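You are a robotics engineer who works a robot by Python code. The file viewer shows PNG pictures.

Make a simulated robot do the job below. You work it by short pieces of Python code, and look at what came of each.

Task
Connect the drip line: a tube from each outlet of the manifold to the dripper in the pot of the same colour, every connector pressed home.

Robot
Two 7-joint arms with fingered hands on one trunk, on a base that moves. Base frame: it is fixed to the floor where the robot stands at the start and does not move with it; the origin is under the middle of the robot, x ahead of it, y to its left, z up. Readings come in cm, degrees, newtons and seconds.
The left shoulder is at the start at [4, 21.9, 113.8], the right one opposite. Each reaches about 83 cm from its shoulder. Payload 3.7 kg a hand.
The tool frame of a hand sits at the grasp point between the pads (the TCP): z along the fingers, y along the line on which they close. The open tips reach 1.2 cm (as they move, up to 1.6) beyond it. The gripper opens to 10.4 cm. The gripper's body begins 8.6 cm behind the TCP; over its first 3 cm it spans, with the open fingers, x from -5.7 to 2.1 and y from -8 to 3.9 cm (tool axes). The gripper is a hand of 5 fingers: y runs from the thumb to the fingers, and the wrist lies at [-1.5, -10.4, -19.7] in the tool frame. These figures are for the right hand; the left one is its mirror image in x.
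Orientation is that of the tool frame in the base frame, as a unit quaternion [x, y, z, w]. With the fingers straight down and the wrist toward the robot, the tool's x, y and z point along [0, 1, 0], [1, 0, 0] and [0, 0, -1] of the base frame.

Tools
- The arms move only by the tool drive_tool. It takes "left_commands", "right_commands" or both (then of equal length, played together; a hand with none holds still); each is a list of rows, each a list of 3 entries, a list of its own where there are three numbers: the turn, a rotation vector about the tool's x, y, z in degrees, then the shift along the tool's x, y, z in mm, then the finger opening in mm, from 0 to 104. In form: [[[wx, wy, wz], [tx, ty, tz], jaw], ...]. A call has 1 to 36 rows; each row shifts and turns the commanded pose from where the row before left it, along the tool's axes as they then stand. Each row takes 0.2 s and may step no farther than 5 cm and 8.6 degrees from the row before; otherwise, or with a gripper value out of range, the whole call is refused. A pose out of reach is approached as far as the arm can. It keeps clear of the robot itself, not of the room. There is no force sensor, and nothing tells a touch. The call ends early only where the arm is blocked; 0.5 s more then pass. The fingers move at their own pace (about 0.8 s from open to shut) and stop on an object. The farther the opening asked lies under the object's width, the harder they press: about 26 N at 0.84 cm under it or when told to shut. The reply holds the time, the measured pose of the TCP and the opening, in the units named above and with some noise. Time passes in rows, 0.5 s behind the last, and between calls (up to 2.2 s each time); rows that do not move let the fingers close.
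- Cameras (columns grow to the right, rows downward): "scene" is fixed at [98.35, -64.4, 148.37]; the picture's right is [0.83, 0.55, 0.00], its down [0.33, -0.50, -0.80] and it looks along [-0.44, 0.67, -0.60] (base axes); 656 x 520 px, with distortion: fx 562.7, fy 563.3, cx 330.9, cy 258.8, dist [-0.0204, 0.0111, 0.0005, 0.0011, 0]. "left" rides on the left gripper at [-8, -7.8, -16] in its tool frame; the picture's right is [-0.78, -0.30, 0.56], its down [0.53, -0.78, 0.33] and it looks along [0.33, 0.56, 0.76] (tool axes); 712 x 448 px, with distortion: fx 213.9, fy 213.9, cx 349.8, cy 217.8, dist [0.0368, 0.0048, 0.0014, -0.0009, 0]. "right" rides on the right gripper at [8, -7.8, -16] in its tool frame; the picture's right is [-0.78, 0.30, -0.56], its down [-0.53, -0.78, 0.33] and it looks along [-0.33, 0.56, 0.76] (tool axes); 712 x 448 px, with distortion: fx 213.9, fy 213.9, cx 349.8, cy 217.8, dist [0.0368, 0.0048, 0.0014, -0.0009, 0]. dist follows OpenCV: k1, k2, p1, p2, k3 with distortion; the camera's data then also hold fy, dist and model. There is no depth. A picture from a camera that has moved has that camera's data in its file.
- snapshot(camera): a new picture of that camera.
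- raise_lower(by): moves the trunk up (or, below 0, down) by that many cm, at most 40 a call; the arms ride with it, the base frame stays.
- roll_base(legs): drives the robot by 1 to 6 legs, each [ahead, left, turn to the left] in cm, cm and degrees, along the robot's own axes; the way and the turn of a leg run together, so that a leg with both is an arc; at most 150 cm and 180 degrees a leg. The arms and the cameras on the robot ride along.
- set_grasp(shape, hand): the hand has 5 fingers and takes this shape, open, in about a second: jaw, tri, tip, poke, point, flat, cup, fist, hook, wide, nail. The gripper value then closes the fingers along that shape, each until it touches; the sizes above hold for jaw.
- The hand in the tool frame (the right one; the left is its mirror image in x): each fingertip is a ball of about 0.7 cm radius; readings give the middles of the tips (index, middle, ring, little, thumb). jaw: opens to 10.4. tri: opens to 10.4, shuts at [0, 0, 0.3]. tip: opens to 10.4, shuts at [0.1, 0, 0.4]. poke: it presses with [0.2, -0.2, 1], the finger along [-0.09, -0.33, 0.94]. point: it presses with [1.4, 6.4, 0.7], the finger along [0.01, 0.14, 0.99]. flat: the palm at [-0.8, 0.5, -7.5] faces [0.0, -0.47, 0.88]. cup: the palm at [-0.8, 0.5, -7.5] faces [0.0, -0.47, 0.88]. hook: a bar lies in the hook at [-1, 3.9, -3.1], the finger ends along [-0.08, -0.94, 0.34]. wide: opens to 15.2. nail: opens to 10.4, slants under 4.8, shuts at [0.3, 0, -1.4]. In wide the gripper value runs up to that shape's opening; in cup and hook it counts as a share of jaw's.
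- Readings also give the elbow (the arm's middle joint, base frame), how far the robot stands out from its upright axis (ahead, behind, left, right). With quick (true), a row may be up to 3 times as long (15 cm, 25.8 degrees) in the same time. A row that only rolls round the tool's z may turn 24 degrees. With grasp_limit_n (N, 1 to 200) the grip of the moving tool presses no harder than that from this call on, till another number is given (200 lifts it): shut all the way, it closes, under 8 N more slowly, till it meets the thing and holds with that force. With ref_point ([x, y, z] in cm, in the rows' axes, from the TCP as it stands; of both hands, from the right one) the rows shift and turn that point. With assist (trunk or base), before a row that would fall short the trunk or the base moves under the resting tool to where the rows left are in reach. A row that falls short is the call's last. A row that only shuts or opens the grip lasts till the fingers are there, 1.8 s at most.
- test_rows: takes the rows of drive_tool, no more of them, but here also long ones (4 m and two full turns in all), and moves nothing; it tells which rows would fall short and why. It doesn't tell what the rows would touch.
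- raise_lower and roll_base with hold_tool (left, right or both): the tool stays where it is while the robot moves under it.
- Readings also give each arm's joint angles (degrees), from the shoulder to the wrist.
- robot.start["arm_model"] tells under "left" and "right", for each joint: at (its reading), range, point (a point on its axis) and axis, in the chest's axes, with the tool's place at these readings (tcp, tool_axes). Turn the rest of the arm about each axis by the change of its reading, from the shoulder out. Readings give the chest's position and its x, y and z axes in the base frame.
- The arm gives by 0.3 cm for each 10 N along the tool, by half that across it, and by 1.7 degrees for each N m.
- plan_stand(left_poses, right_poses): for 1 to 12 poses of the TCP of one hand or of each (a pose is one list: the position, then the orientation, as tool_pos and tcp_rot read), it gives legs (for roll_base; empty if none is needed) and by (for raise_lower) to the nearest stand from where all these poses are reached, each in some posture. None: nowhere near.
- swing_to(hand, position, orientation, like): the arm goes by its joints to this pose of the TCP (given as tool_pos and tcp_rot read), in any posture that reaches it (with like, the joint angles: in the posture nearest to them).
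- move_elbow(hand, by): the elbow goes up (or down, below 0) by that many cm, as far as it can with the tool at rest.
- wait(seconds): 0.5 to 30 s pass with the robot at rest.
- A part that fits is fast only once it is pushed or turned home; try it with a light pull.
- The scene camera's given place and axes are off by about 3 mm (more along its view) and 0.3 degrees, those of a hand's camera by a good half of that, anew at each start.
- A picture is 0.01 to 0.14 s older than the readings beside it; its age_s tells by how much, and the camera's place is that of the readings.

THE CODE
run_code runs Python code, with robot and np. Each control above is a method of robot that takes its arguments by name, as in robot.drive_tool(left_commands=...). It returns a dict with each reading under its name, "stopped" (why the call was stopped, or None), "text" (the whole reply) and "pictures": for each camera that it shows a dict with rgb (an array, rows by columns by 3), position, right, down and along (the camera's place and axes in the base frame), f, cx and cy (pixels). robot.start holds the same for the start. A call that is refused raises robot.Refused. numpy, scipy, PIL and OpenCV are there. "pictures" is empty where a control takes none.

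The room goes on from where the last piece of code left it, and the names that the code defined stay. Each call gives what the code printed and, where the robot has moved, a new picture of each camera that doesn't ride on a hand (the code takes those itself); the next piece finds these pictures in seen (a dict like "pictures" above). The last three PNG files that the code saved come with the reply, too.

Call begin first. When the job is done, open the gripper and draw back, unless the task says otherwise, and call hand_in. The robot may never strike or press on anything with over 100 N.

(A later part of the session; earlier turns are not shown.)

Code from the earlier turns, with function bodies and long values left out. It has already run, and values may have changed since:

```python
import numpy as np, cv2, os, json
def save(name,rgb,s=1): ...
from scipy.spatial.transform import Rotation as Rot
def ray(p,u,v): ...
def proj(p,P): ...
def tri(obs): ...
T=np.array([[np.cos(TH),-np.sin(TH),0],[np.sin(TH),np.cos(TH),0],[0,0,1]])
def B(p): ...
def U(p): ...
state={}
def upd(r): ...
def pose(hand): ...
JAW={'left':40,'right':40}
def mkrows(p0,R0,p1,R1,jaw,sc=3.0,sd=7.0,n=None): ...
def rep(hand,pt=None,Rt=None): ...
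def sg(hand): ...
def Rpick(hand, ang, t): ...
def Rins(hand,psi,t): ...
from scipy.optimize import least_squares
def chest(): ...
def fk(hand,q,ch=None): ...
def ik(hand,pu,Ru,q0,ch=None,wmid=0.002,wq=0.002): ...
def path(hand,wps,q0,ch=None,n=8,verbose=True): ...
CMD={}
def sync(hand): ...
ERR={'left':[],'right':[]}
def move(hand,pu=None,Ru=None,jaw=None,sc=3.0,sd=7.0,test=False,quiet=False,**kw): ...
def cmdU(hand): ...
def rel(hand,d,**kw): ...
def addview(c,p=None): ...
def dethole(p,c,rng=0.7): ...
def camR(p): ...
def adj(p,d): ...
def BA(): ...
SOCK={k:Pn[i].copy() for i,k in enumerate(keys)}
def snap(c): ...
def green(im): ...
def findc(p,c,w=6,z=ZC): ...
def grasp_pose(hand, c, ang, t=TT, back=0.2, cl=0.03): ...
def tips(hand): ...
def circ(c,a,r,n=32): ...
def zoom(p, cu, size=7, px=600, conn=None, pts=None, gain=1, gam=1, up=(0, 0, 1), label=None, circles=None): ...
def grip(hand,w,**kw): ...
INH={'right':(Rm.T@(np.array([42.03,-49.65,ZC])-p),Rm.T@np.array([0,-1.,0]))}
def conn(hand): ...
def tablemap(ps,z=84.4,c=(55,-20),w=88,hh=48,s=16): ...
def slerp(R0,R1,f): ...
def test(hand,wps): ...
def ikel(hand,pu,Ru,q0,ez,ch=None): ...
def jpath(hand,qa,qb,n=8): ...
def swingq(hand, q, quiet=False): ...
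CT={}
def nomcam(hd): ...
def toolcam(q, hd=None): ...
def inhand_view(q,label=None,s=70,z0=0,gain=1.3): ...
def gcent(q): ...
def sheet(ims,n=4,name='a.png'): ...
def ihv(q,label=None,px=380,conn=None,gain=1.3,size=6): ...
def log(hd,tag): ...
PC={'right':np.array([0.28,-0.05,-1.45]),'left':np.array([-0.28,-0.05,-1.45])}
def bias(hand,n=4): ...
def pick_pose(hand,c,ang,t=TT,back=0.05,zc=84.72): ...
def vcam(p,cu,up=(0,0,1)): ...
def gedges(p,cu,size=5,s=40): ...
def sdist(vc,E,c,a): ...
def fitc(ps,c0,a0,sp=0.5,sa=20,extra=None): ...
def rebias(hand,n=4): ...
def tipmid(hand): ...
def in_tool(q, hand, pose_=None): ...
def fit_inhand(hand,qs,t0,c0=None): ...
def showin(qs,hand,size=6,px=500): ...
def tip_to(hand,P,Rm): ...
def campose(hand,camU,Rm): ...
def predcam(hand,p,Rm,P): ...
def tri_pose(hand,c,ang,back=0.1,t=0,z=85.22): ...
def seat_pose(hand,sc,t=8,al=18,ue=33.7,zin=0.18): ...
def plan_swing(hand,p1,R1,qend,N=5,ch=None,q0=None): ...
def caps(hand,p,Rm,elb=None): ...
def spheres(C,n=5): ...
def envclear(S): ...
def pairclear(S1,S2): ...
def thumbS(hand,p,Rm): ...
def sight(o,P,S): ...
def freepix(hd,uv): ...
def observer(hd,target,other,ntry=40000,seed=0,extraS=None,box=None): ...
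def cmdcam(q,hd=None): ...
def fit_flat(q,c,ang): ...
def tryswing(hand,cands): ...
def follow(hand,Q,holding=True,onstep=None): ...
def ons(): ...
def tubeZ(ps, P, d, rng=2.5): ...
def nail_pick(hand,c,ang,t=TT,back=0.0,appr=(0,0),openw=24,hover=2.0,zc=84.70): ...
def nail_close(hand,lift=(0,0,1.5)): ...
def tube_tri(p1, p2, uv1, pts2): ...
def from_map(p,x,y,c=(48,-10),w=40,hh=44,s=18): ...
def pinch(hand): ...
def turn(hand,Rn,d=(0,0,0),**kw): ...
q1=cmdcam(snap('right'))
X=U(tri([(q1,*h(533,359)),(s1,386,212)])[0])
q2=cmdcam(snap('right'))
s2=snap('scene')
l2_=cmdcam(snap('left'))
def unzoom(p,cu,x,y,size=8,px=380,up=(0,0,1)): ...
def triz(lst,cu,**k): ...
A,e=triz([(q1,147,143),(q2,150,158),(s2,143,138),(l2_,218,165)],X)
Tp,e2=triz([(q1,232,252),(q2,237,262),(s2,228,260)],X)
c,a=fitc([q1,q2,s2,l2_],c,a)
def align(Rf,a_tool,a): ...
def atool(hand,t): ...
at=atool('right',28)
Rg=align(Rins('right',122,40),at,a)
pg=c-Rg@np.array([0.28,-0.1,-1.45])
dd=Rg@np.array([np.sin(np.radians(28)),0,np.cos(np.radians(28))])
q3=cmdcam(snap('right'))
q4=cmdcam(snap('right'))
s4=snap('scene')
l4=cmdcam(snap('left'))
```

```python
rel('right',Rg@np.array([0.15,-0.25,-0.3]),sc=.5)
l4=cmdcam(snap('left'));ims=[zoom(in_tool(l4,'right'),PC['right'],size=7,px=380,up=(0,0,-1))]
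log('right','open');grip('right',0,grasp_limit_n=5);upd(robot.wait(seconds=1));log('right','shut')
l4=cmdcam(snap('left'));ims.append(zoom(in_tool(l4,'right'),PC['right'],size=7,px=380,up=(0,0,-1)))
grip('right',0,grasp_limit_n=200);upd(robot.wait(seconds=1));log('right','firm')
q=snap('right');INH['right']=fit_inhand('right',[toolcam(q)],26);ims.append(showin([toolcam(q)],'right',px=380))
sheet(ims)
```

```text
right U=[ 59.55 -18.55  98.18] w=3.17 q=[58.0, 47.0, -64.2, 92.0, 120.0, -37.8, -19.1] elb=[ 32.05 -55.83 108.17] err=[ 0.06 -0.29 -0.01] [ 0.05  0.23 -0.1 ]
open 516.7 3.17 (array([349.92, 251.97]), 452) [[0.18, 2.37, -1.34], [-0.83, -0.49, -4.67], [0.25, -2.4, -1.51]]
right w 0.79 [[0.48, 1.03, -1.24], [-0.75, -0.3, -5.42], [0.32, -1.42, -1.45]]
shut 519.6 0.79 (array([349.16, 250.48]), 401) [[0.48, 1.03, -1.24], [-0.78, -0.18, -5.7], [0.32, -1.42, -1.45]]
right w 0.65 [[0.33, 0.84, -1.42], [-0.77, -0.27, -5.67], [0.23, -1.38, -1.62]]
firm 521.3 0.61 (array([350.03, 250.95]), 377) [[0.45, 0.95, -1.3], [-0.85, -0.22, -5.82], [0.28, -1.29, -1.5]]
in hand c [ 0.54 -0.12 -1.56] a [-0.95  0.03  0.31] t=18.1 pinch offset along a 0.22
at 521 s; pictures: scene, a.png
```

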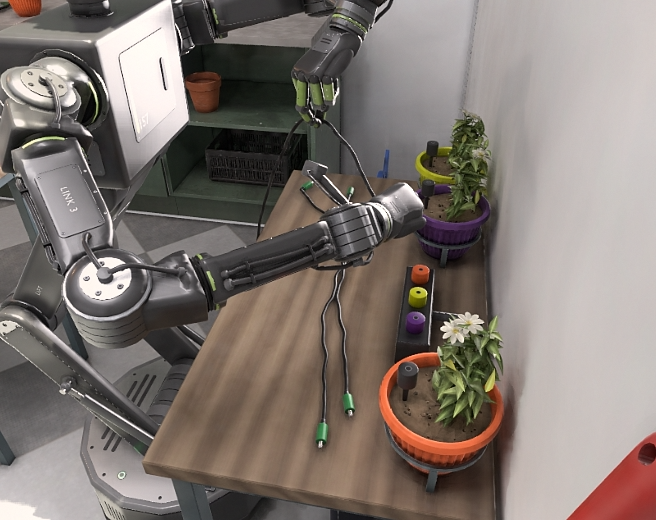

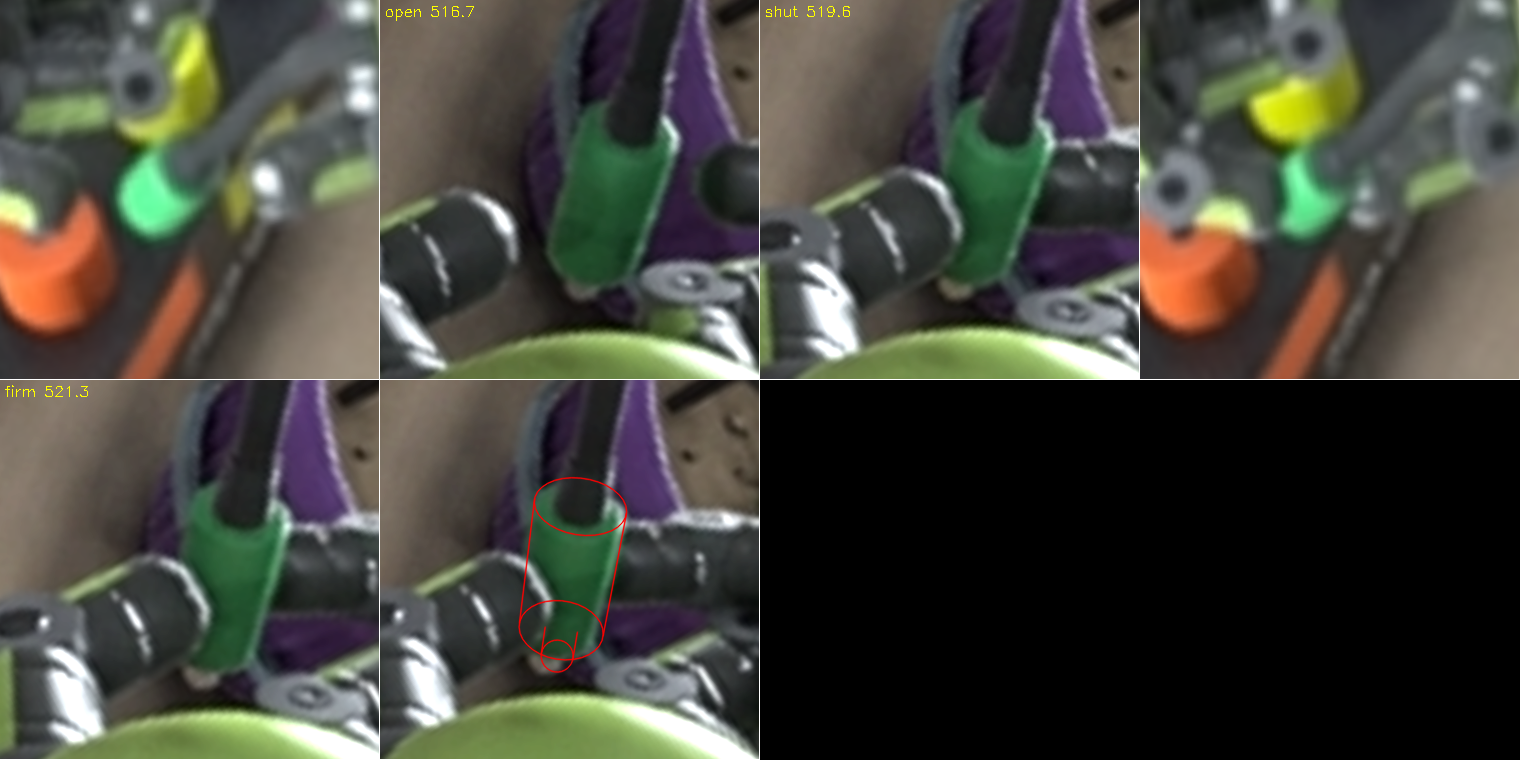

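```python
def move2(tg,sc=1.2,sd=4,**kw):
    n=1
    for hd,(pu,Ru) in tg.items():
        p0,R0=CMD[hd];n=max(n,len(mkrows(p0,R0,B(pu),T@Ru,0,sc,sd)))
    rows={hd+'_commands':mkrows(*CMD[hd],B(pu),T@Ru,JAW[hd],n=n) for hd,(pu,Ru) in tg.items()}
    r=upd(robot.drive_tool(**rows,**kw))
    for hd,(pu,Ru) in tg.items():
        CMD[hd]=(B(pu),T@Ru);p,Rm=pose(hd);ERR[hd].append(np.r_[p-CMD[hd][0],Rot.from_matrix(Rm@CMD[hd][1].T).as_rotvec()]);rep(hd,*CMD[hd])
    if r['stopped'] or 'short' in r['text']:
        print(r['text']);[sync(hd) for hd in tg];raise RuntimeError('short')
ZS=dict(size=6,px=720)
def ownzoom(q,hand,conn=None,circles=None,gain=1.5): return zoom(toolcam(q),PC[hand]+atool(hand,20)*0.7,up=(sg(hand),0,0),gain=gain,conn=conn,circles=circles,**ZS)
def ownray(q,hand,x,y):
    tc=toolcam(q);o,d=ray(tc,*unzoom(tc,PC[hand]+atool(hand,20)*0.7,x,y,up=(sg(hand),0,0),**ZS));return U(o),U(d)
def inhand_manual(q,hand,rear,tip,t0=25):
    o,d1=ownray(q,hand,*rear);o,d2=ownray(q,hand,*tip);m=tipmid(hand)*0.5+0.5*np.array([0.3*sg(hand),-0.2,-1.42])
    def f(x):
        A=o+d1*x[0];P=o+d2*x[1];a=(P-A)/np.linalg.norm(P-A);d=m-A;d-=a*(d@a)
        return [(np.linalg.norm(P-A)-3.23)/0.06,d[1]/0.08,d[0]/0.12,d[2]/0.12,a[1]/0.06]
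    s=least_squares(f,[17.5,19.5]);A=o+d1*s.x[0];P=o+d2*s.x[1];a=(P-A)/np.linalg.norm(P-A);c=P-1.93*a
    print('in hand',c,a,'t=%.1f'%np.degrees(np.arctan2(a[2],-sg(hand)*a[0])),'res',s.fun);return c,a
INH['right']=(np.array([0.35,-0.2,-1.45]),atool('right',27))
Rf=Rins('right',122,40)
def camdir(hand,Rm):
    c,a=INH[hand];v=CT[hand][0]-(c+1.93*a);return Rm@v/np.linalg.norm(v)
def sph_to(hand,P,Rm):
    c,a=INH[hand];return np.array(P)-Rm@(c+1.93*a)
ph=sph_to('right',SOCK['mo']+camdir('right',Rf)*2.5,Rf);cs=ph+Rf@INH['right'][0]
rebias('left',2)
move2({'right':(ph,Rf),'left':(cs+[-8.5,7.5,15.2],Rpick('left',-30,2))})
q=snap('right');qa=q
def sock_circles(hand,k):
    p,Rm=cmdU(hand);c=Rm.T@(SOCK[k]-p);n=Rm.T@[0,0,1.];return [(c,n,.31),(c,n,1.36 if k[0]=='m' else 1.1)]
save('a.png',ownzoom(q,'right',conn=INH['right'],circles=sock_circles('right','mo')));save('r.png',q['rgb'],2)
```

```text
right U=[ 65.47 -22.31  93.86] w=0.55 q=[65.5, 35.5, -68.9, 60.4, 125.6, -58.0, -11.5] elb=[ 37.35 -50.6  108.56] err=[ 0.05 -0.12  0.01] [-0.23  0.01 -0.09]
left U=[ 57.43 -15.75 110.48] w=0.01 q=[98.4, 10.0, -82.0, 60.1, 125.8, -86.4, -67.5] elb=[ 43.4   13.68 124.07] err=[ 0.22 -0.2   0.23] [ 0.34 -0.37 -0.22]
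at 524 s; pictures: scene, a.png, r.png
```

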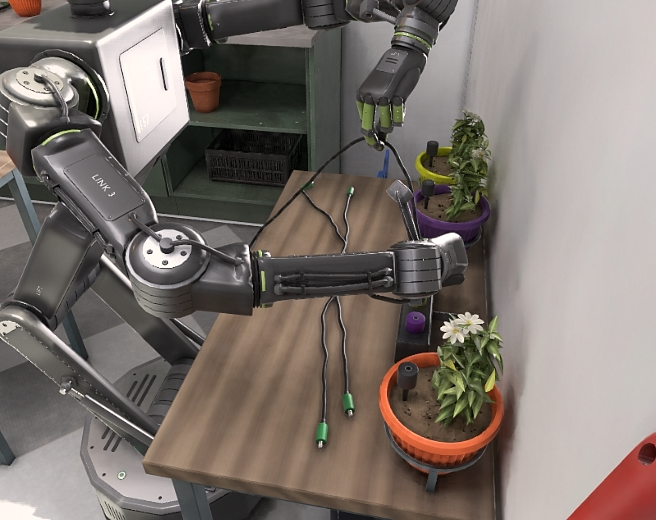

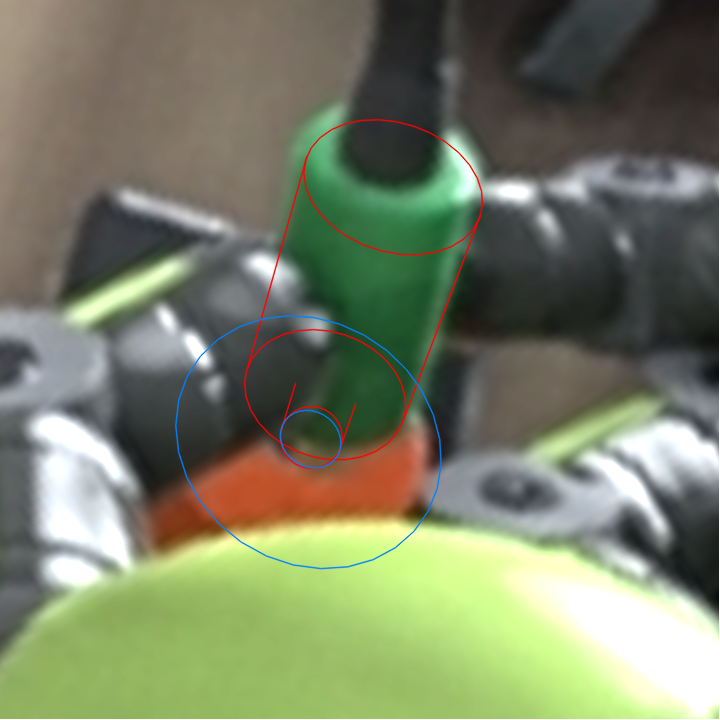

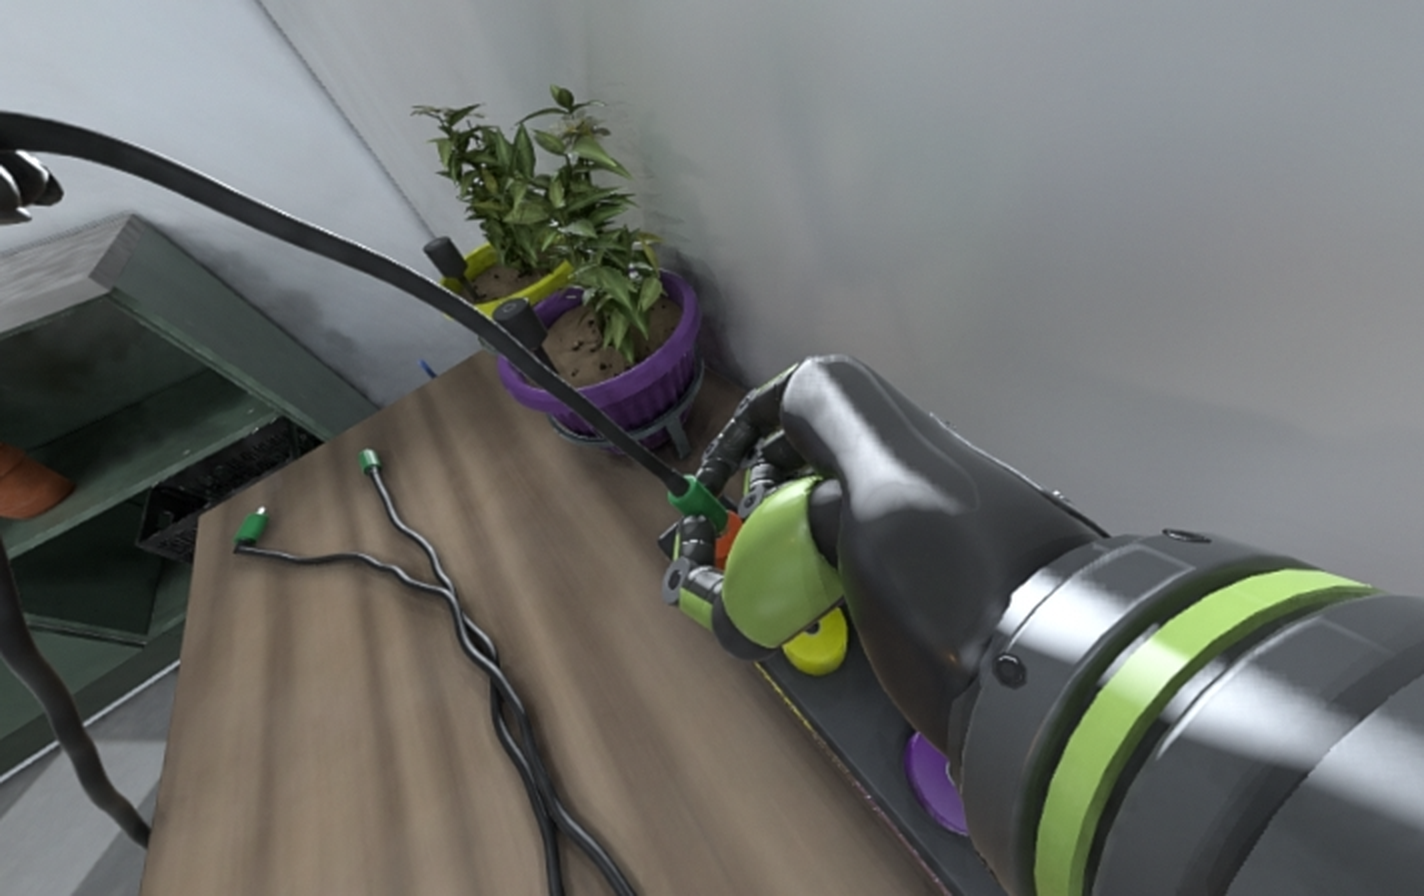

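```python
print(ZS)
qs=snap('scene'); ql=snap('left'); qr=snap('right')
qa=cmdcam(qr)
from PIL import Image
Image.fromarray(qs['rgb']).resize((1312,1040),Image.LANCZOS).save('a.png')
Image.fromarray(np.vstack([ql['rgb'],qr['rgb']])).resize((1068,1344),Image.LANCZOS).save('b.png')
Image.fromarray(ownzoom(qa,'right',conn=INH['right'],circles=sock_circles('right','mo'))).save('c.png')
rep('right');rep('left');print(conn('right'))
```

```text
{'size': 6, 'px': 720}
right U=[ 65.47 -22.31  93.86] w=0.55 q=[65.5, 35.5, -68.9, 60.4, 125.6, -58.0, -11.5] elb=[ 37.35 -50.6  108.56]
left U=[ 57.43 -15.75 110.48] w=0.01 q=[98.4, 10.0, -82.0, 60.1, 125.8, -86.4, -67.5] elb=[ 43.4   13.68 124.07]
(array([ 65.72, -23.05,  95.05]), array([ 0.12, -0.19, -0.97]))
at 524 s; pictures: a.png, b.png, c.png
```

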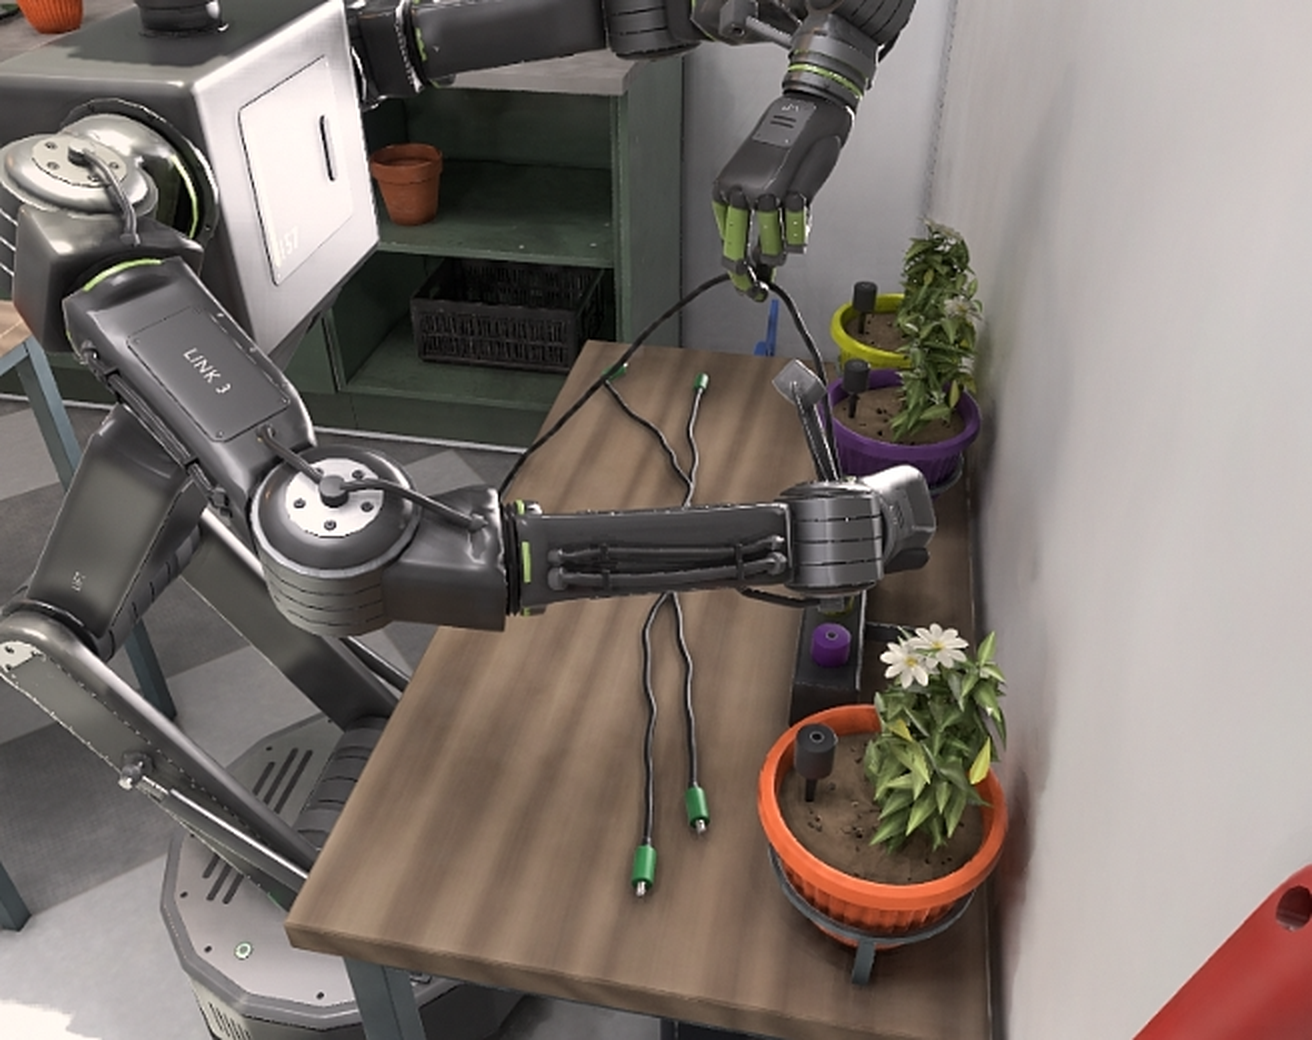

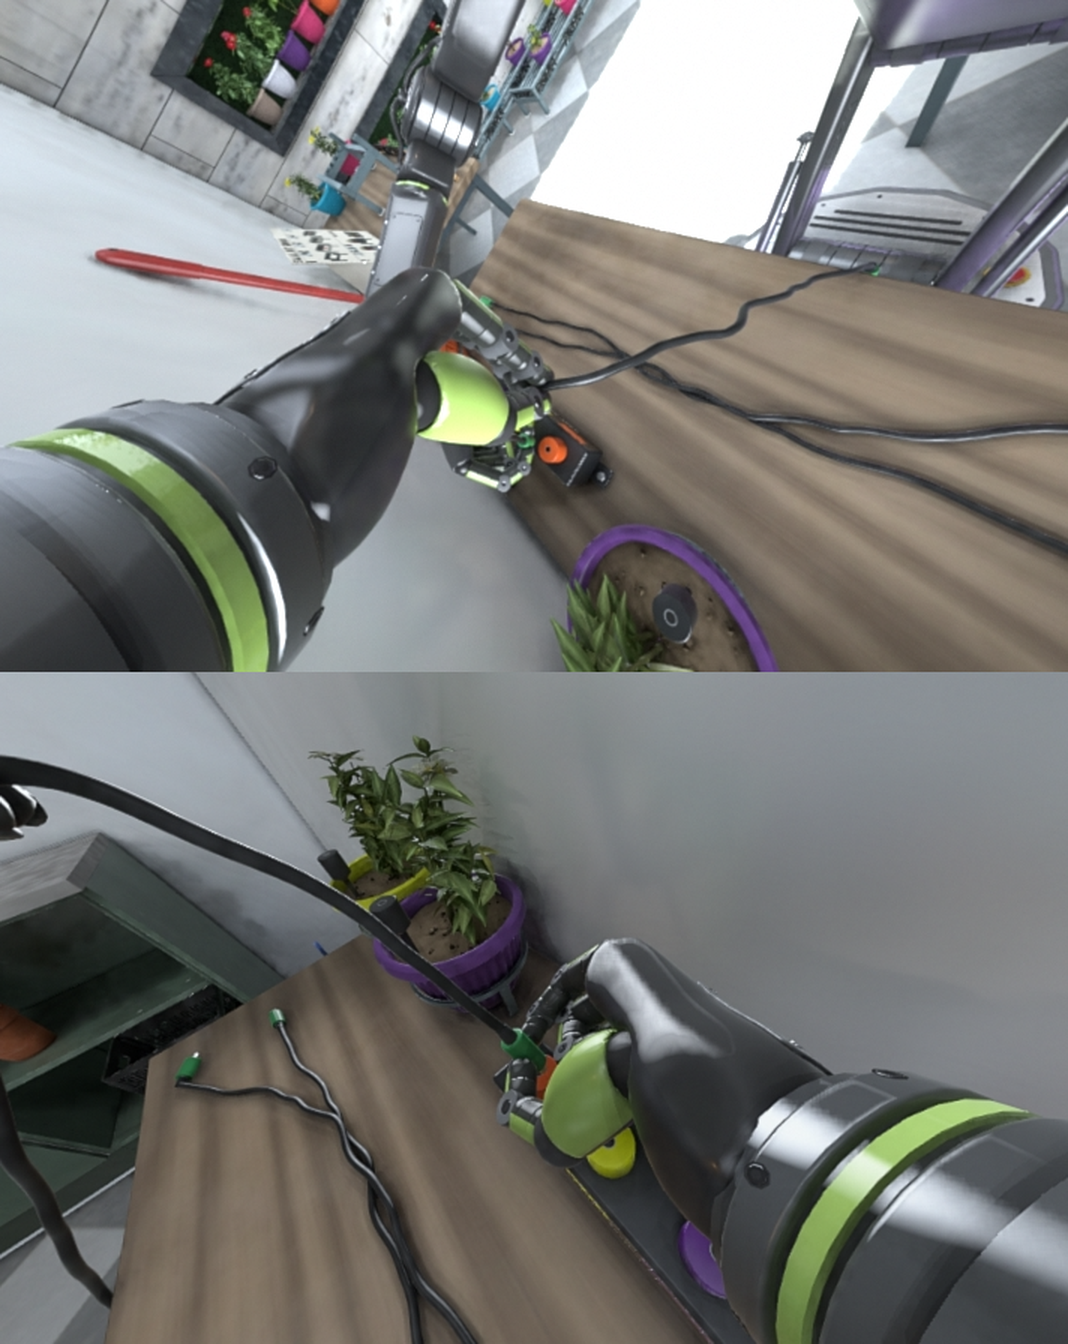

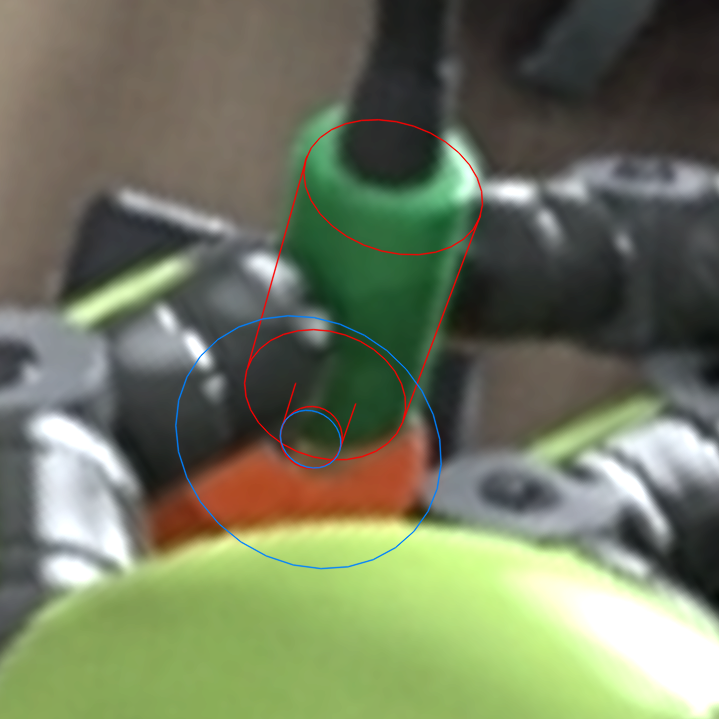

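```python
c,a=conn('right')
qlc=cmdcam(ql)
im=zoom(qlc,SOCK['mo']+[0,0,2],size=10,px=700,conn=(c,a),circles=[(SOCK['mo'],np.array([0,0,1.]),.31),(SOCK['mo'],np.array([0,0,1.]),1.36)],gain=1.3,up=(0,0,1))
im2=zoom(qlc,SOCK['mo']+[0,0,2],size=10,px=700,gain=1.3,up=(0,0,1))
save('a.png',np.hstack([im,im2]));print(U(qlc['position']))
```

```text
[ 53.69  -4.4  125.94]
at 524 s; pictures: a.png
```

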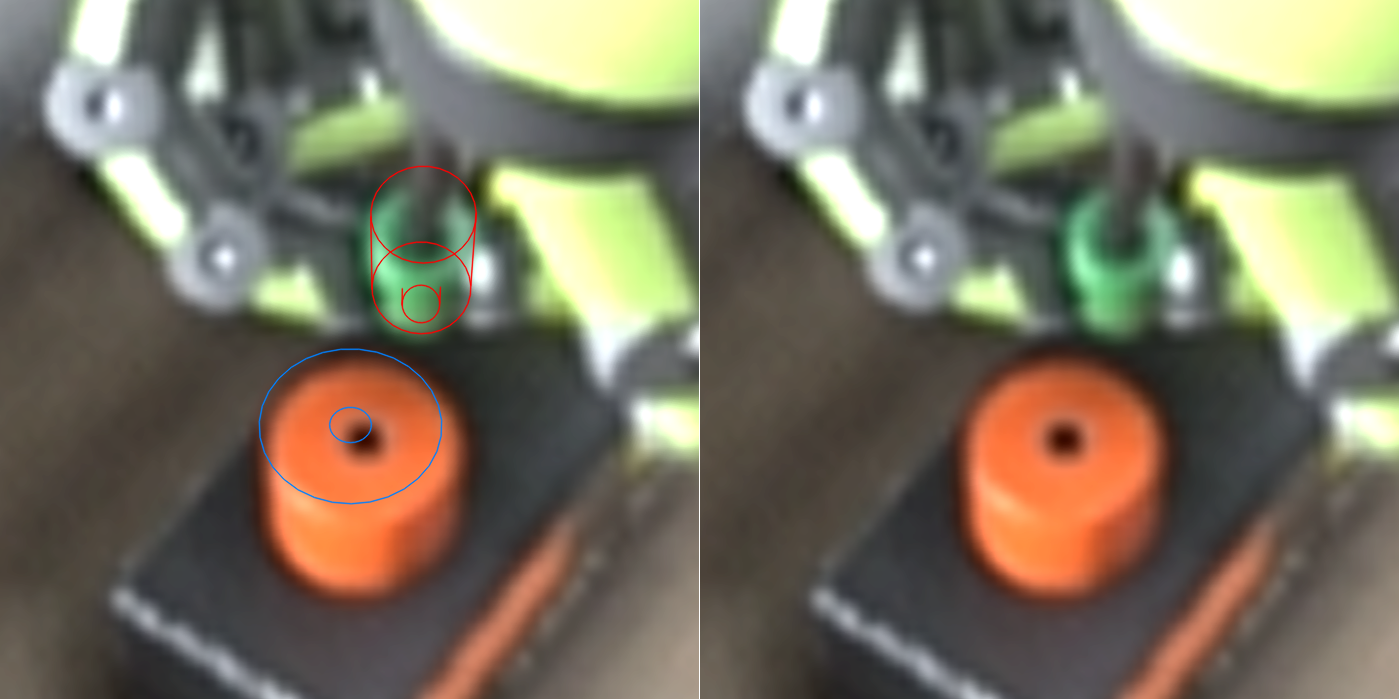

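```python
print(tipmid('right'), state['right_fingertips'], cmdU('right')[0], cmdU('left')[0])
```

```text
[ 0.36 -0.17 -1.4 ] [[0.45, 0.95, -1.3], [-0.85, -0.22, -5.82], [-2.47, -0.43, -6.51], [-3.66, -0.61, -6.99], [0.28, -1.29, -1.5]] [ 65.42 -22.19  93.85] [ 57.22 -15.55 110.25]
at 524 s; pictures: none, as the robot has not moved
```

```python
def anchor(q,P,uv):
    # rotate camera so that table point P projects at pixel uv
    o,d=ray(q,*uv);v=B(P)-o;v/=np.linalg.norm(v);ax=np.cross(d,v);Rr=Rot.from_rotvec(ax).as_matrix()
    r=dict(q)
    for k in('right','down','along'): r[k]=Rr@np.array(q[k])
    return r
uv,sc_,P=dethole(qlc,SOCK['mo']);print(uv,sc_,P-SOCK['mo'])
qla=anchor(qlc,SOCK['mo'],uv)
p,Rm=cmdU('right')
c0,a0=conn('right')
c,a=fitc([qla,qa],c0,a0)
print(c,a,'tool',Rm.T@(c-p),Rm.T@a)
ci=[(SOCK['mo'],np.array([0,0,1.]),.31),(SOCK['mo'],np.array([0,0,1.]),1.36)]
im=zoom(qla,c0,size=7,px=700,conn=(c,a),circles=ci,gain=1.3)
im2=zoom(qa,c0,size=7,px=700,conn=(c,a),circles=ci,gain=1.8,gam=0.8)
save('a.png',np.hstack([im,im2]))
im=zoom(qla,c0,size=7,px=700,gain=1.3)
im2=zoom(qa,c0,size=7,px=700,gain=1.8,gam=0.8)
save('b.png',np.hstack([im,im2]))
```

```text
[364.87 299.08] 50.92965316772461 [-0.35  0.11  0.  ]
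[ 66.   -22.79  95.22] [ 0.2  -0.14 -0.97] tool [ 0.53  0.18 -1.5 ] [-0.89  0.1   0.45]
at 524 s; pictures: a.png, b.png
```

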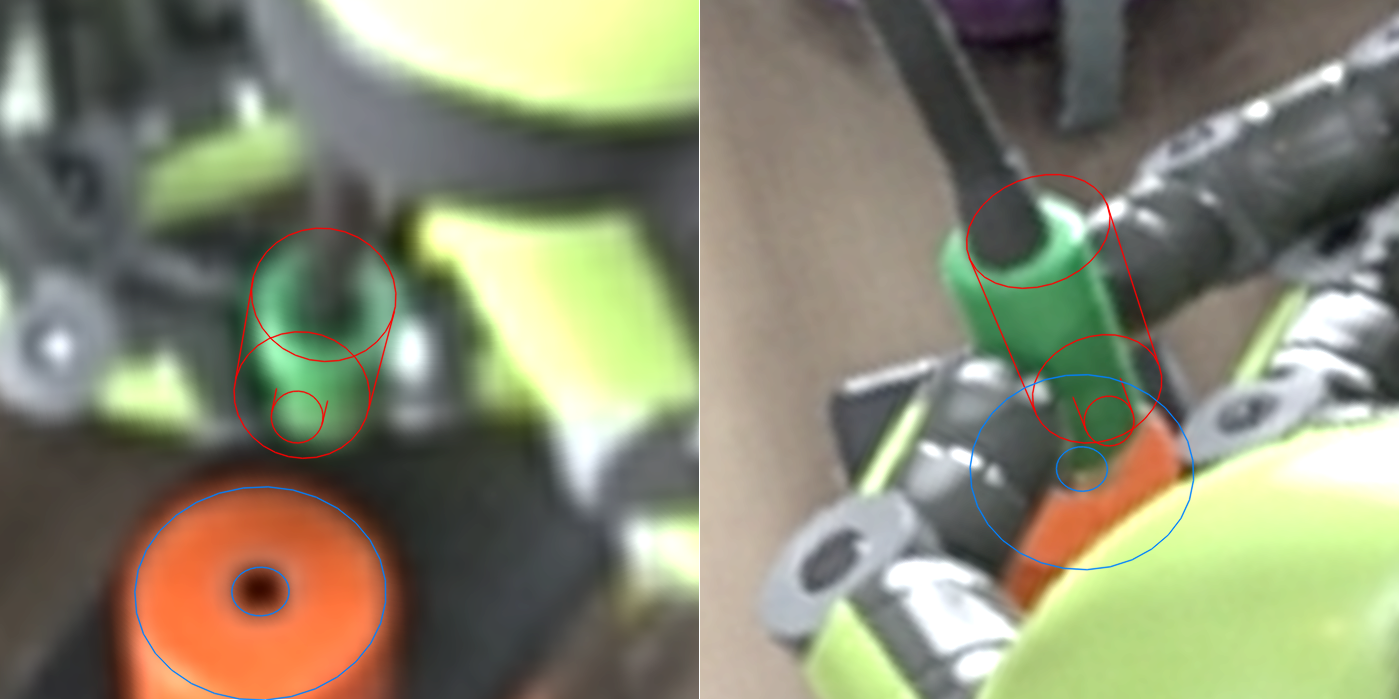

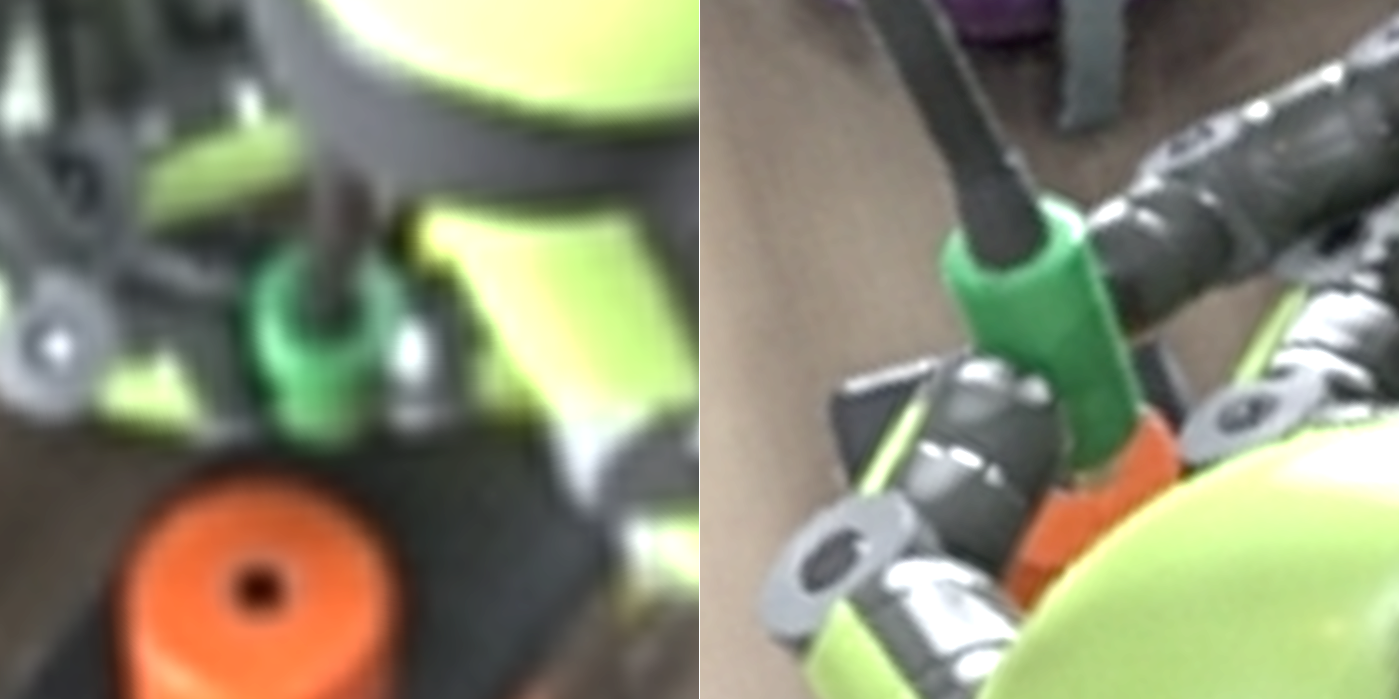

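```python
def avg(cam,n=3):
    L=[snap(cam) for _ in range(n)];q=dict(L[-1]);q['rgb']=np.mean([x['rgb'] for x in L],0).round().astype(np.uint8);return cmdcam(q) if cam!='scene' else q
P0,Rf=cmdU('right')
tc=toolcam(qa);o,d,D,e1,e2=vcam(tc,PC['right']+atool('right',20)*0.7,(1,0,0))
print(e1,e2)
E1=Rf@e1;E2=Rf@e2;print(E1,E2)
move('right',P0+E2*0.5-E1*0.15,Rf,sc=.5)
qb=avg('right');qlb=avg('left')
save('a.png',np.hstack([ownzoom(qb,'right',circles=sock_circles('right','mo'),gain=2),ownzoom(qb,'right',gain=2.5)]))
```

```text
[ 0.    0.88 -0.47] [0.9  0.21 0.39]
[0.94 0.17 0.3 ] [-0.29  0.85  0.44]
right U=[ 65.1  -21.96  94.03] w=0.57 q=[65.4, 36.1, -69.0, 62.4, 125.1, -57.1, -10.2] elb=[ 36.78 -50.86 108.87] err=[-0.03 -0.17  0.  ] [-0.18 -0.17 -0.05]
at 526 s; pictures: scene, a.png
```

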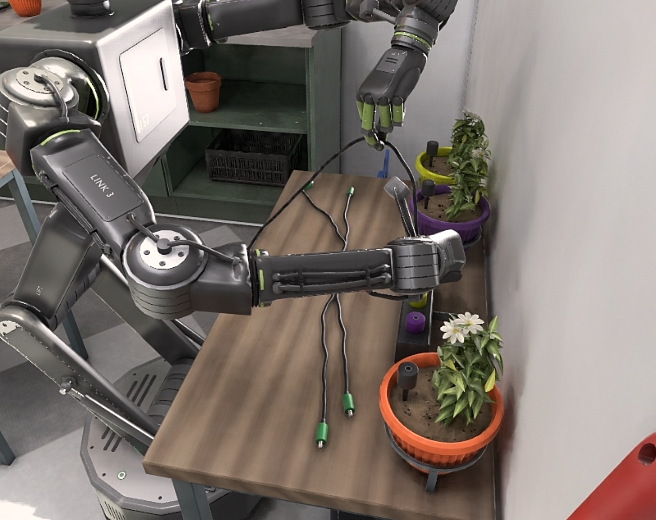

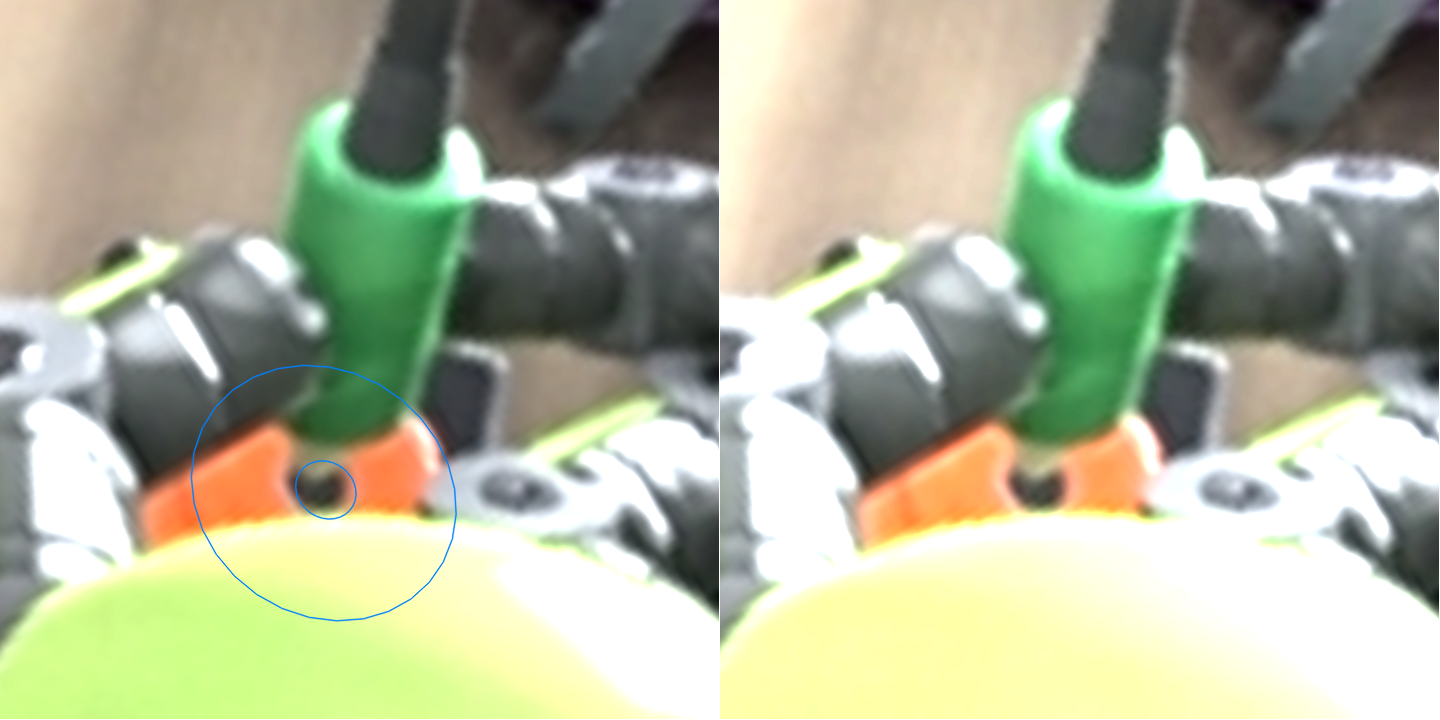

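```python
def ownuv(q,hand,x,y): return unzoom(toolcam(q),PC[hand]+atool(hand,20)*0.7,x,y,up=(sg(hand),0,0),**ZS)
c,a=inhand_manual(qb,'right',(389,155),(325,441))
p,Rm=cmdU('right');cw,aw=p+Rm@c,Rm@a
qba=anchor(qb,SOCK['mo'],ownuv(qb,'right',318,485))
uv,sc_,P=dethole(qlb,SOCK['mo']);qlba=anchor(qlb,SOCK['mo'],uv);print(P-SOCK['mo'])
im=zoom(qlba,cw,size=7,px=700,conn=(cw,aw),circles=ci,gain=1.3)
im2=zoom(qba,cw,size=7,px=700,conn=(cw,aw),circles=ci,gain=1.8,gam=0.8)
save('a.png',np.hstack([im,im2]));print(cw,aw)
```

```text
in hand [ 0.5  -0.18 -1.48] [-0.94  0.    0.35] t=20.6 res [-0.01 -0.14  0.05  0.13  0.04]
[-0.35  0.11  0.  ]
[ 65.41 -22.58  95.36] [ 0.18 -0.28 -0.94]
at 526 s; pictures: a.png
```

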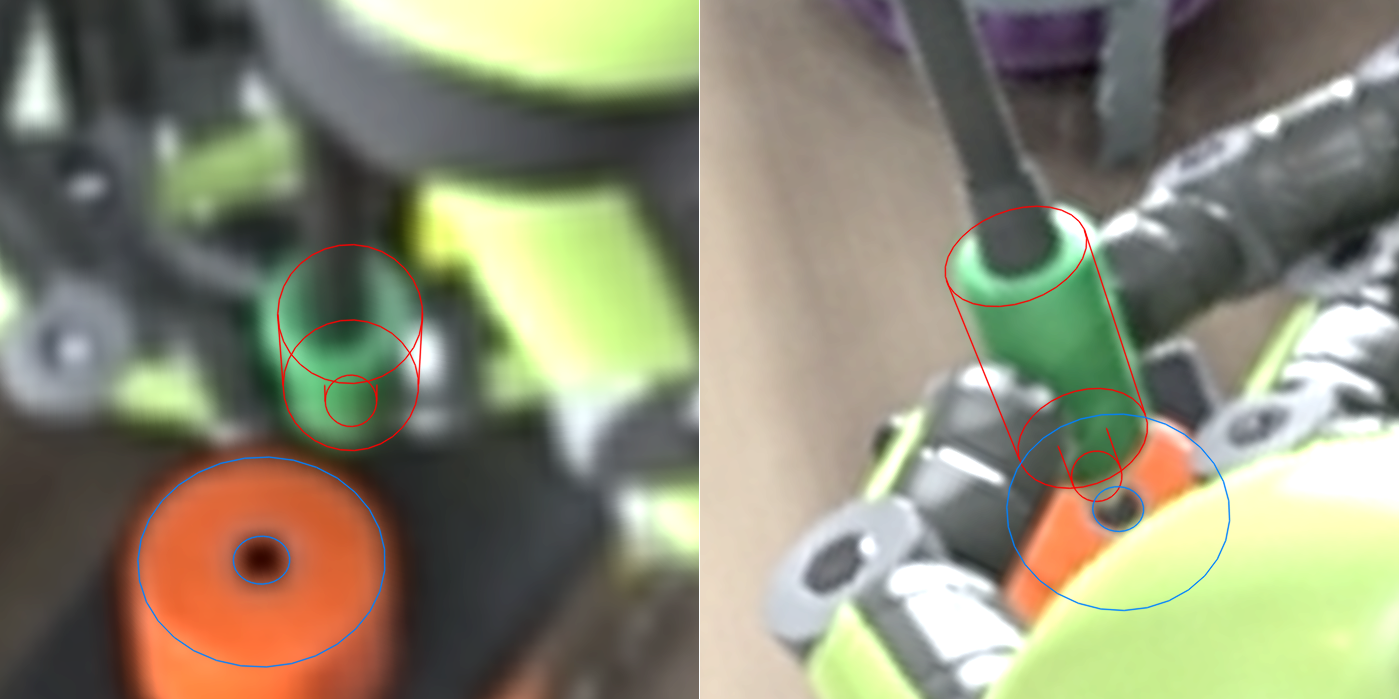

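```python
v=c+1.93*a-CT['right'][0];v/=np.linalg.norm(v)
INH['right']=(c+0.15*v,a)
def hit(q,uv,z):
    o,d=ray(q,*uv);o=U(o);d=U(d);return o+d*(z-o[2])/d[2]
He=hit(qb,ownuv(qb,'right',318,485),SOCK['mo'][2]);print(He-SOCK['mo'])
def both(pr,Rr=None,dl=(0,0,0),sc=.5,other='left',hand='right'):
    p0,R0=cmdU(hand);pl,Rl=cmdU(other);Rr=R0 if Rr is None else Rr
    move2({hand:(pr,Rr),other:(pl+pr-p0+np.array(dl),Rl)},sc=sc)
def views(hand='right',other='left',k='mo',g=2,n=2):
    q=avg(hand,n);ql=avg(other,n);cw,aw=conn(hand);ci=[(SOCK[k],np.array([0,0,1.]),.31),(SOCK[k],np.array([0,0,1.]),1.36 if k[0]=='m' else 1.1)]
    return q,ql,np.hstack([ownzoom(q,hand,conn=INH[hand],circles=sock_circles(hand,k),gain=g),zoom(ql,SOCK[k]+[0,0,1.3],size=7,px=720,gain=1.3)])
both(sph_to('right',He+camdir('right',Rf)*1.0,Rf),Rf)
q1,ql1,im1=views()
both(sph_to('right',He+camdir('right',Rf)*0.45,Rf),Rf,sc=.3)
q2,ql2,im2=views()
save('a.png',im1);save('b.png',im2)
```

```text
[-0.08  0.02  0.  ]
right U=[ 65.61 -21.51  92.53] w=0.57 q=[64.1, 34.1, -68.5, 59.2, 125.0, -57.2, -12.5] elb=[ 36.97 -49.87 107.91] err=[ 0.14 -0.05  0.05] [-0.24  0.08 -0.22]
left U=[ 57.75 -15.26 108.71] w=0.01 q=[96.8, 10.7, -82.2, 60.8, 124.7, -85.7, -68.5] elb=[ 43.22  14.16 122.91] err=[ 0.2  -0.05  0.01] [ 0.19 -0.17 -0.22]
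right U=[ 65.64 -21.2   92.04] w=0.57 q=[63.8, 33.5, -68.4, 58.4, 125.0, -57.2, -13.0] elb=[ 37.17 -49.72 107.78] err=[ 0.08 -0.    0.04] [-0.19 -0.02  0.01]
left U=[ 57.8  -14.89 108.2 ] w=0.01 q=[97.0, 11.3, -83.7, 61.1, 125.8, -84.8, -69.3] elb=[ 43.24  14.34 123.21] err=[ 0.15  0.07 -0.02] [ 0.29 -0.22 -0.22]
at 528 s; pictures: scene, a.png, b.png
```

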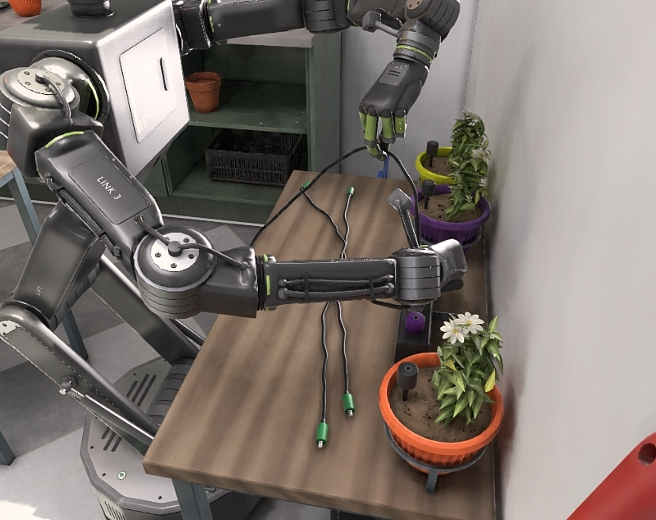

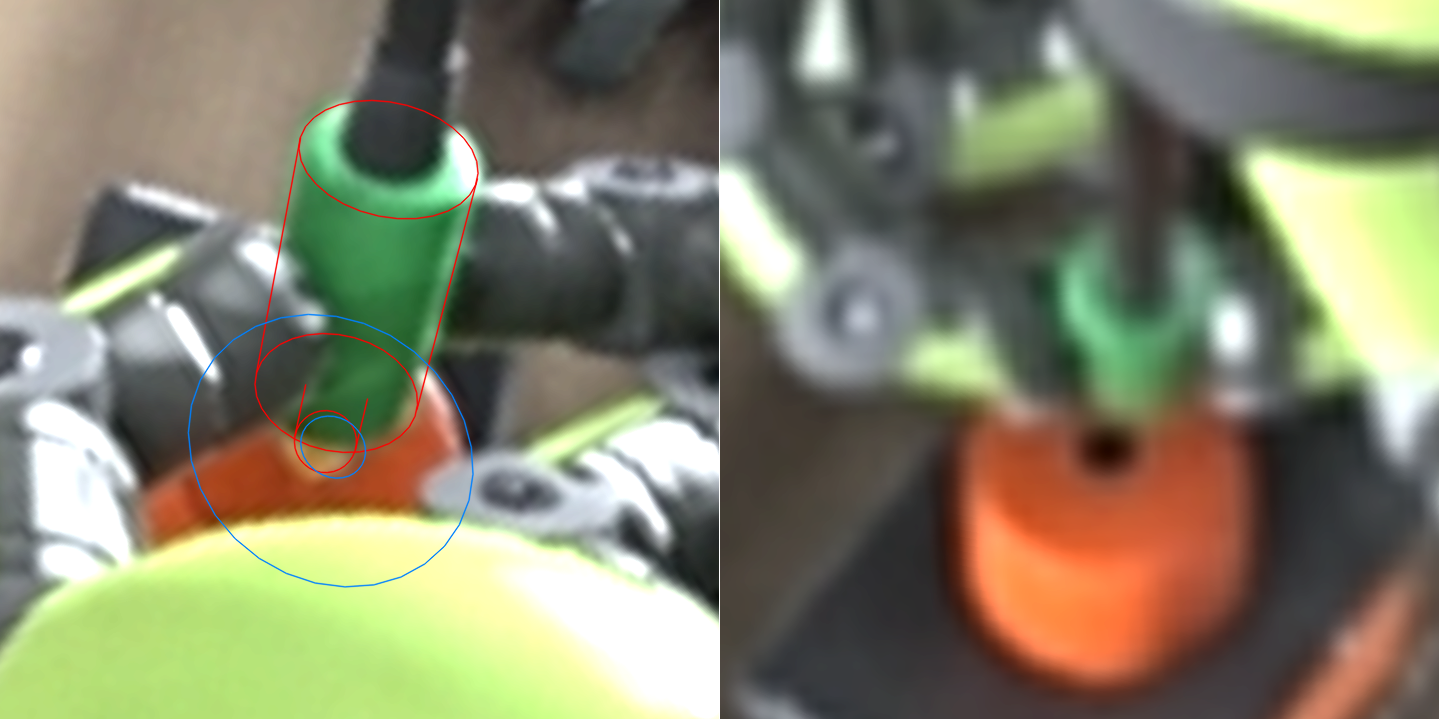

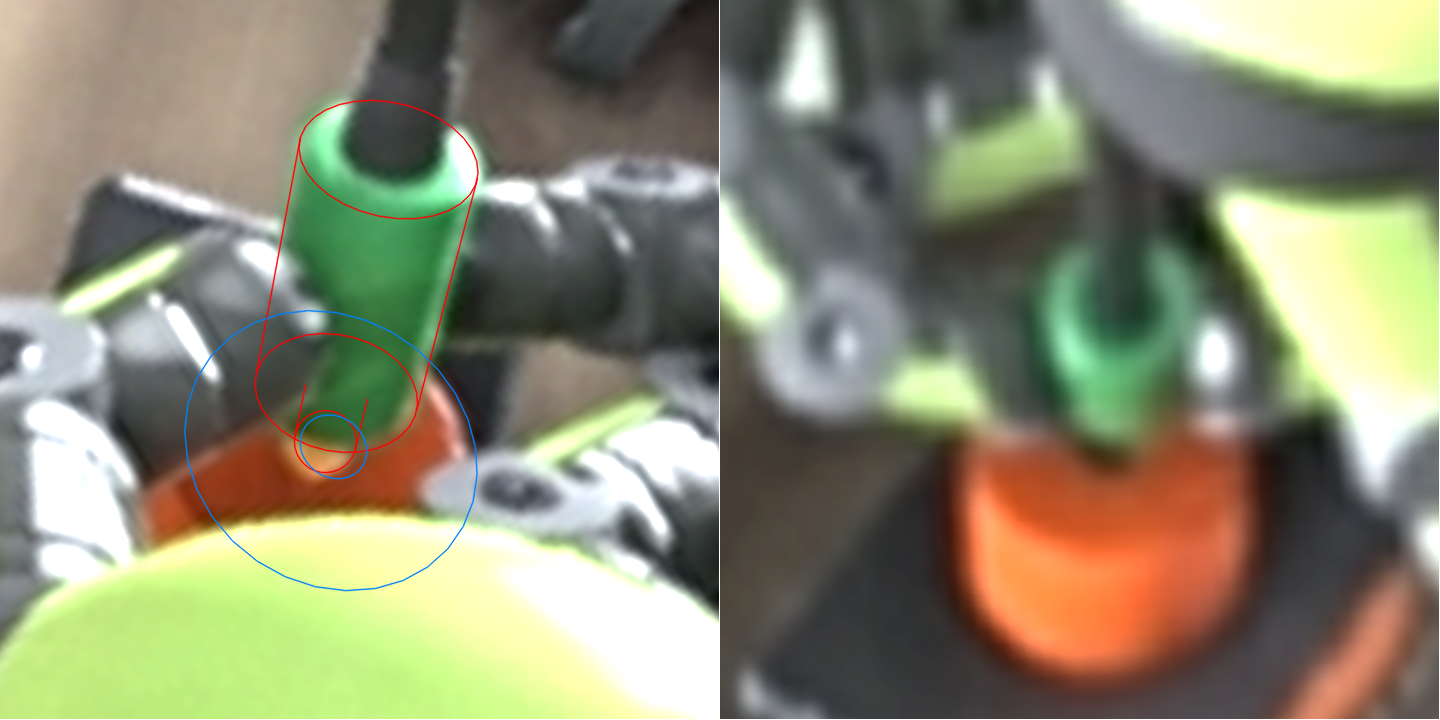

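```python
Hc=He+camdir('right',Rf)*0.1;Hc[2]=He[2]
both(sph_to('right',Hc+[0,0,0.05],Rf),Rf,sc=.3)
q1,ql1,im1=views()
both(sph_to('right',Hc+[0,0,-0.2],Rf),Rf,sc=.3)
q2,ql2,im2=views()
save('a.png',im1);save('b.png',im2)
```

```text
right U=[ 65.58 -21.07  91.66] w=0.57 q=[63.5, 33.1, -68.4, 58.0, 124.9, -57.0, -13.4] elb=[ 37.07 -49.56 107.42] err=[-0.05 -0.03  0.01] [-0.19 -0.02  0.01]
left U=[ 57.82 -14.81 108.04] w=0.01 q=[96.6, 11.7, -83.8, 61.6, 125.6, -84.5, -69.4] elb=[ 43.29  14.65 123.26] err=[ 0.11 -0.01  0.16] [ 0.29 -0.22 -0.22]
right U=[ 65.67 -20.96  91.64] w=0.6 q=[63.4, 32.9, -68.3, 57.6, 124.9, -57.1, -13.7] elb=[ 37.28 -49.37 107.49] err=[0.04 0.09 0.24] [-0.12 -0.09 -0.04]
left U=[ 57.68 -14.87 107.57] w=0.01 q=[96.3, 11.8, -83.8, 61.7, 125.4, -84.4, -69.6] elb=[ 43.43  14.62 122.83] err=[-0.03 -0.07 -0.06] [ 0.29 -0.22 -0.22]
at 530 s; pictures: scene, a.png, b.png
```

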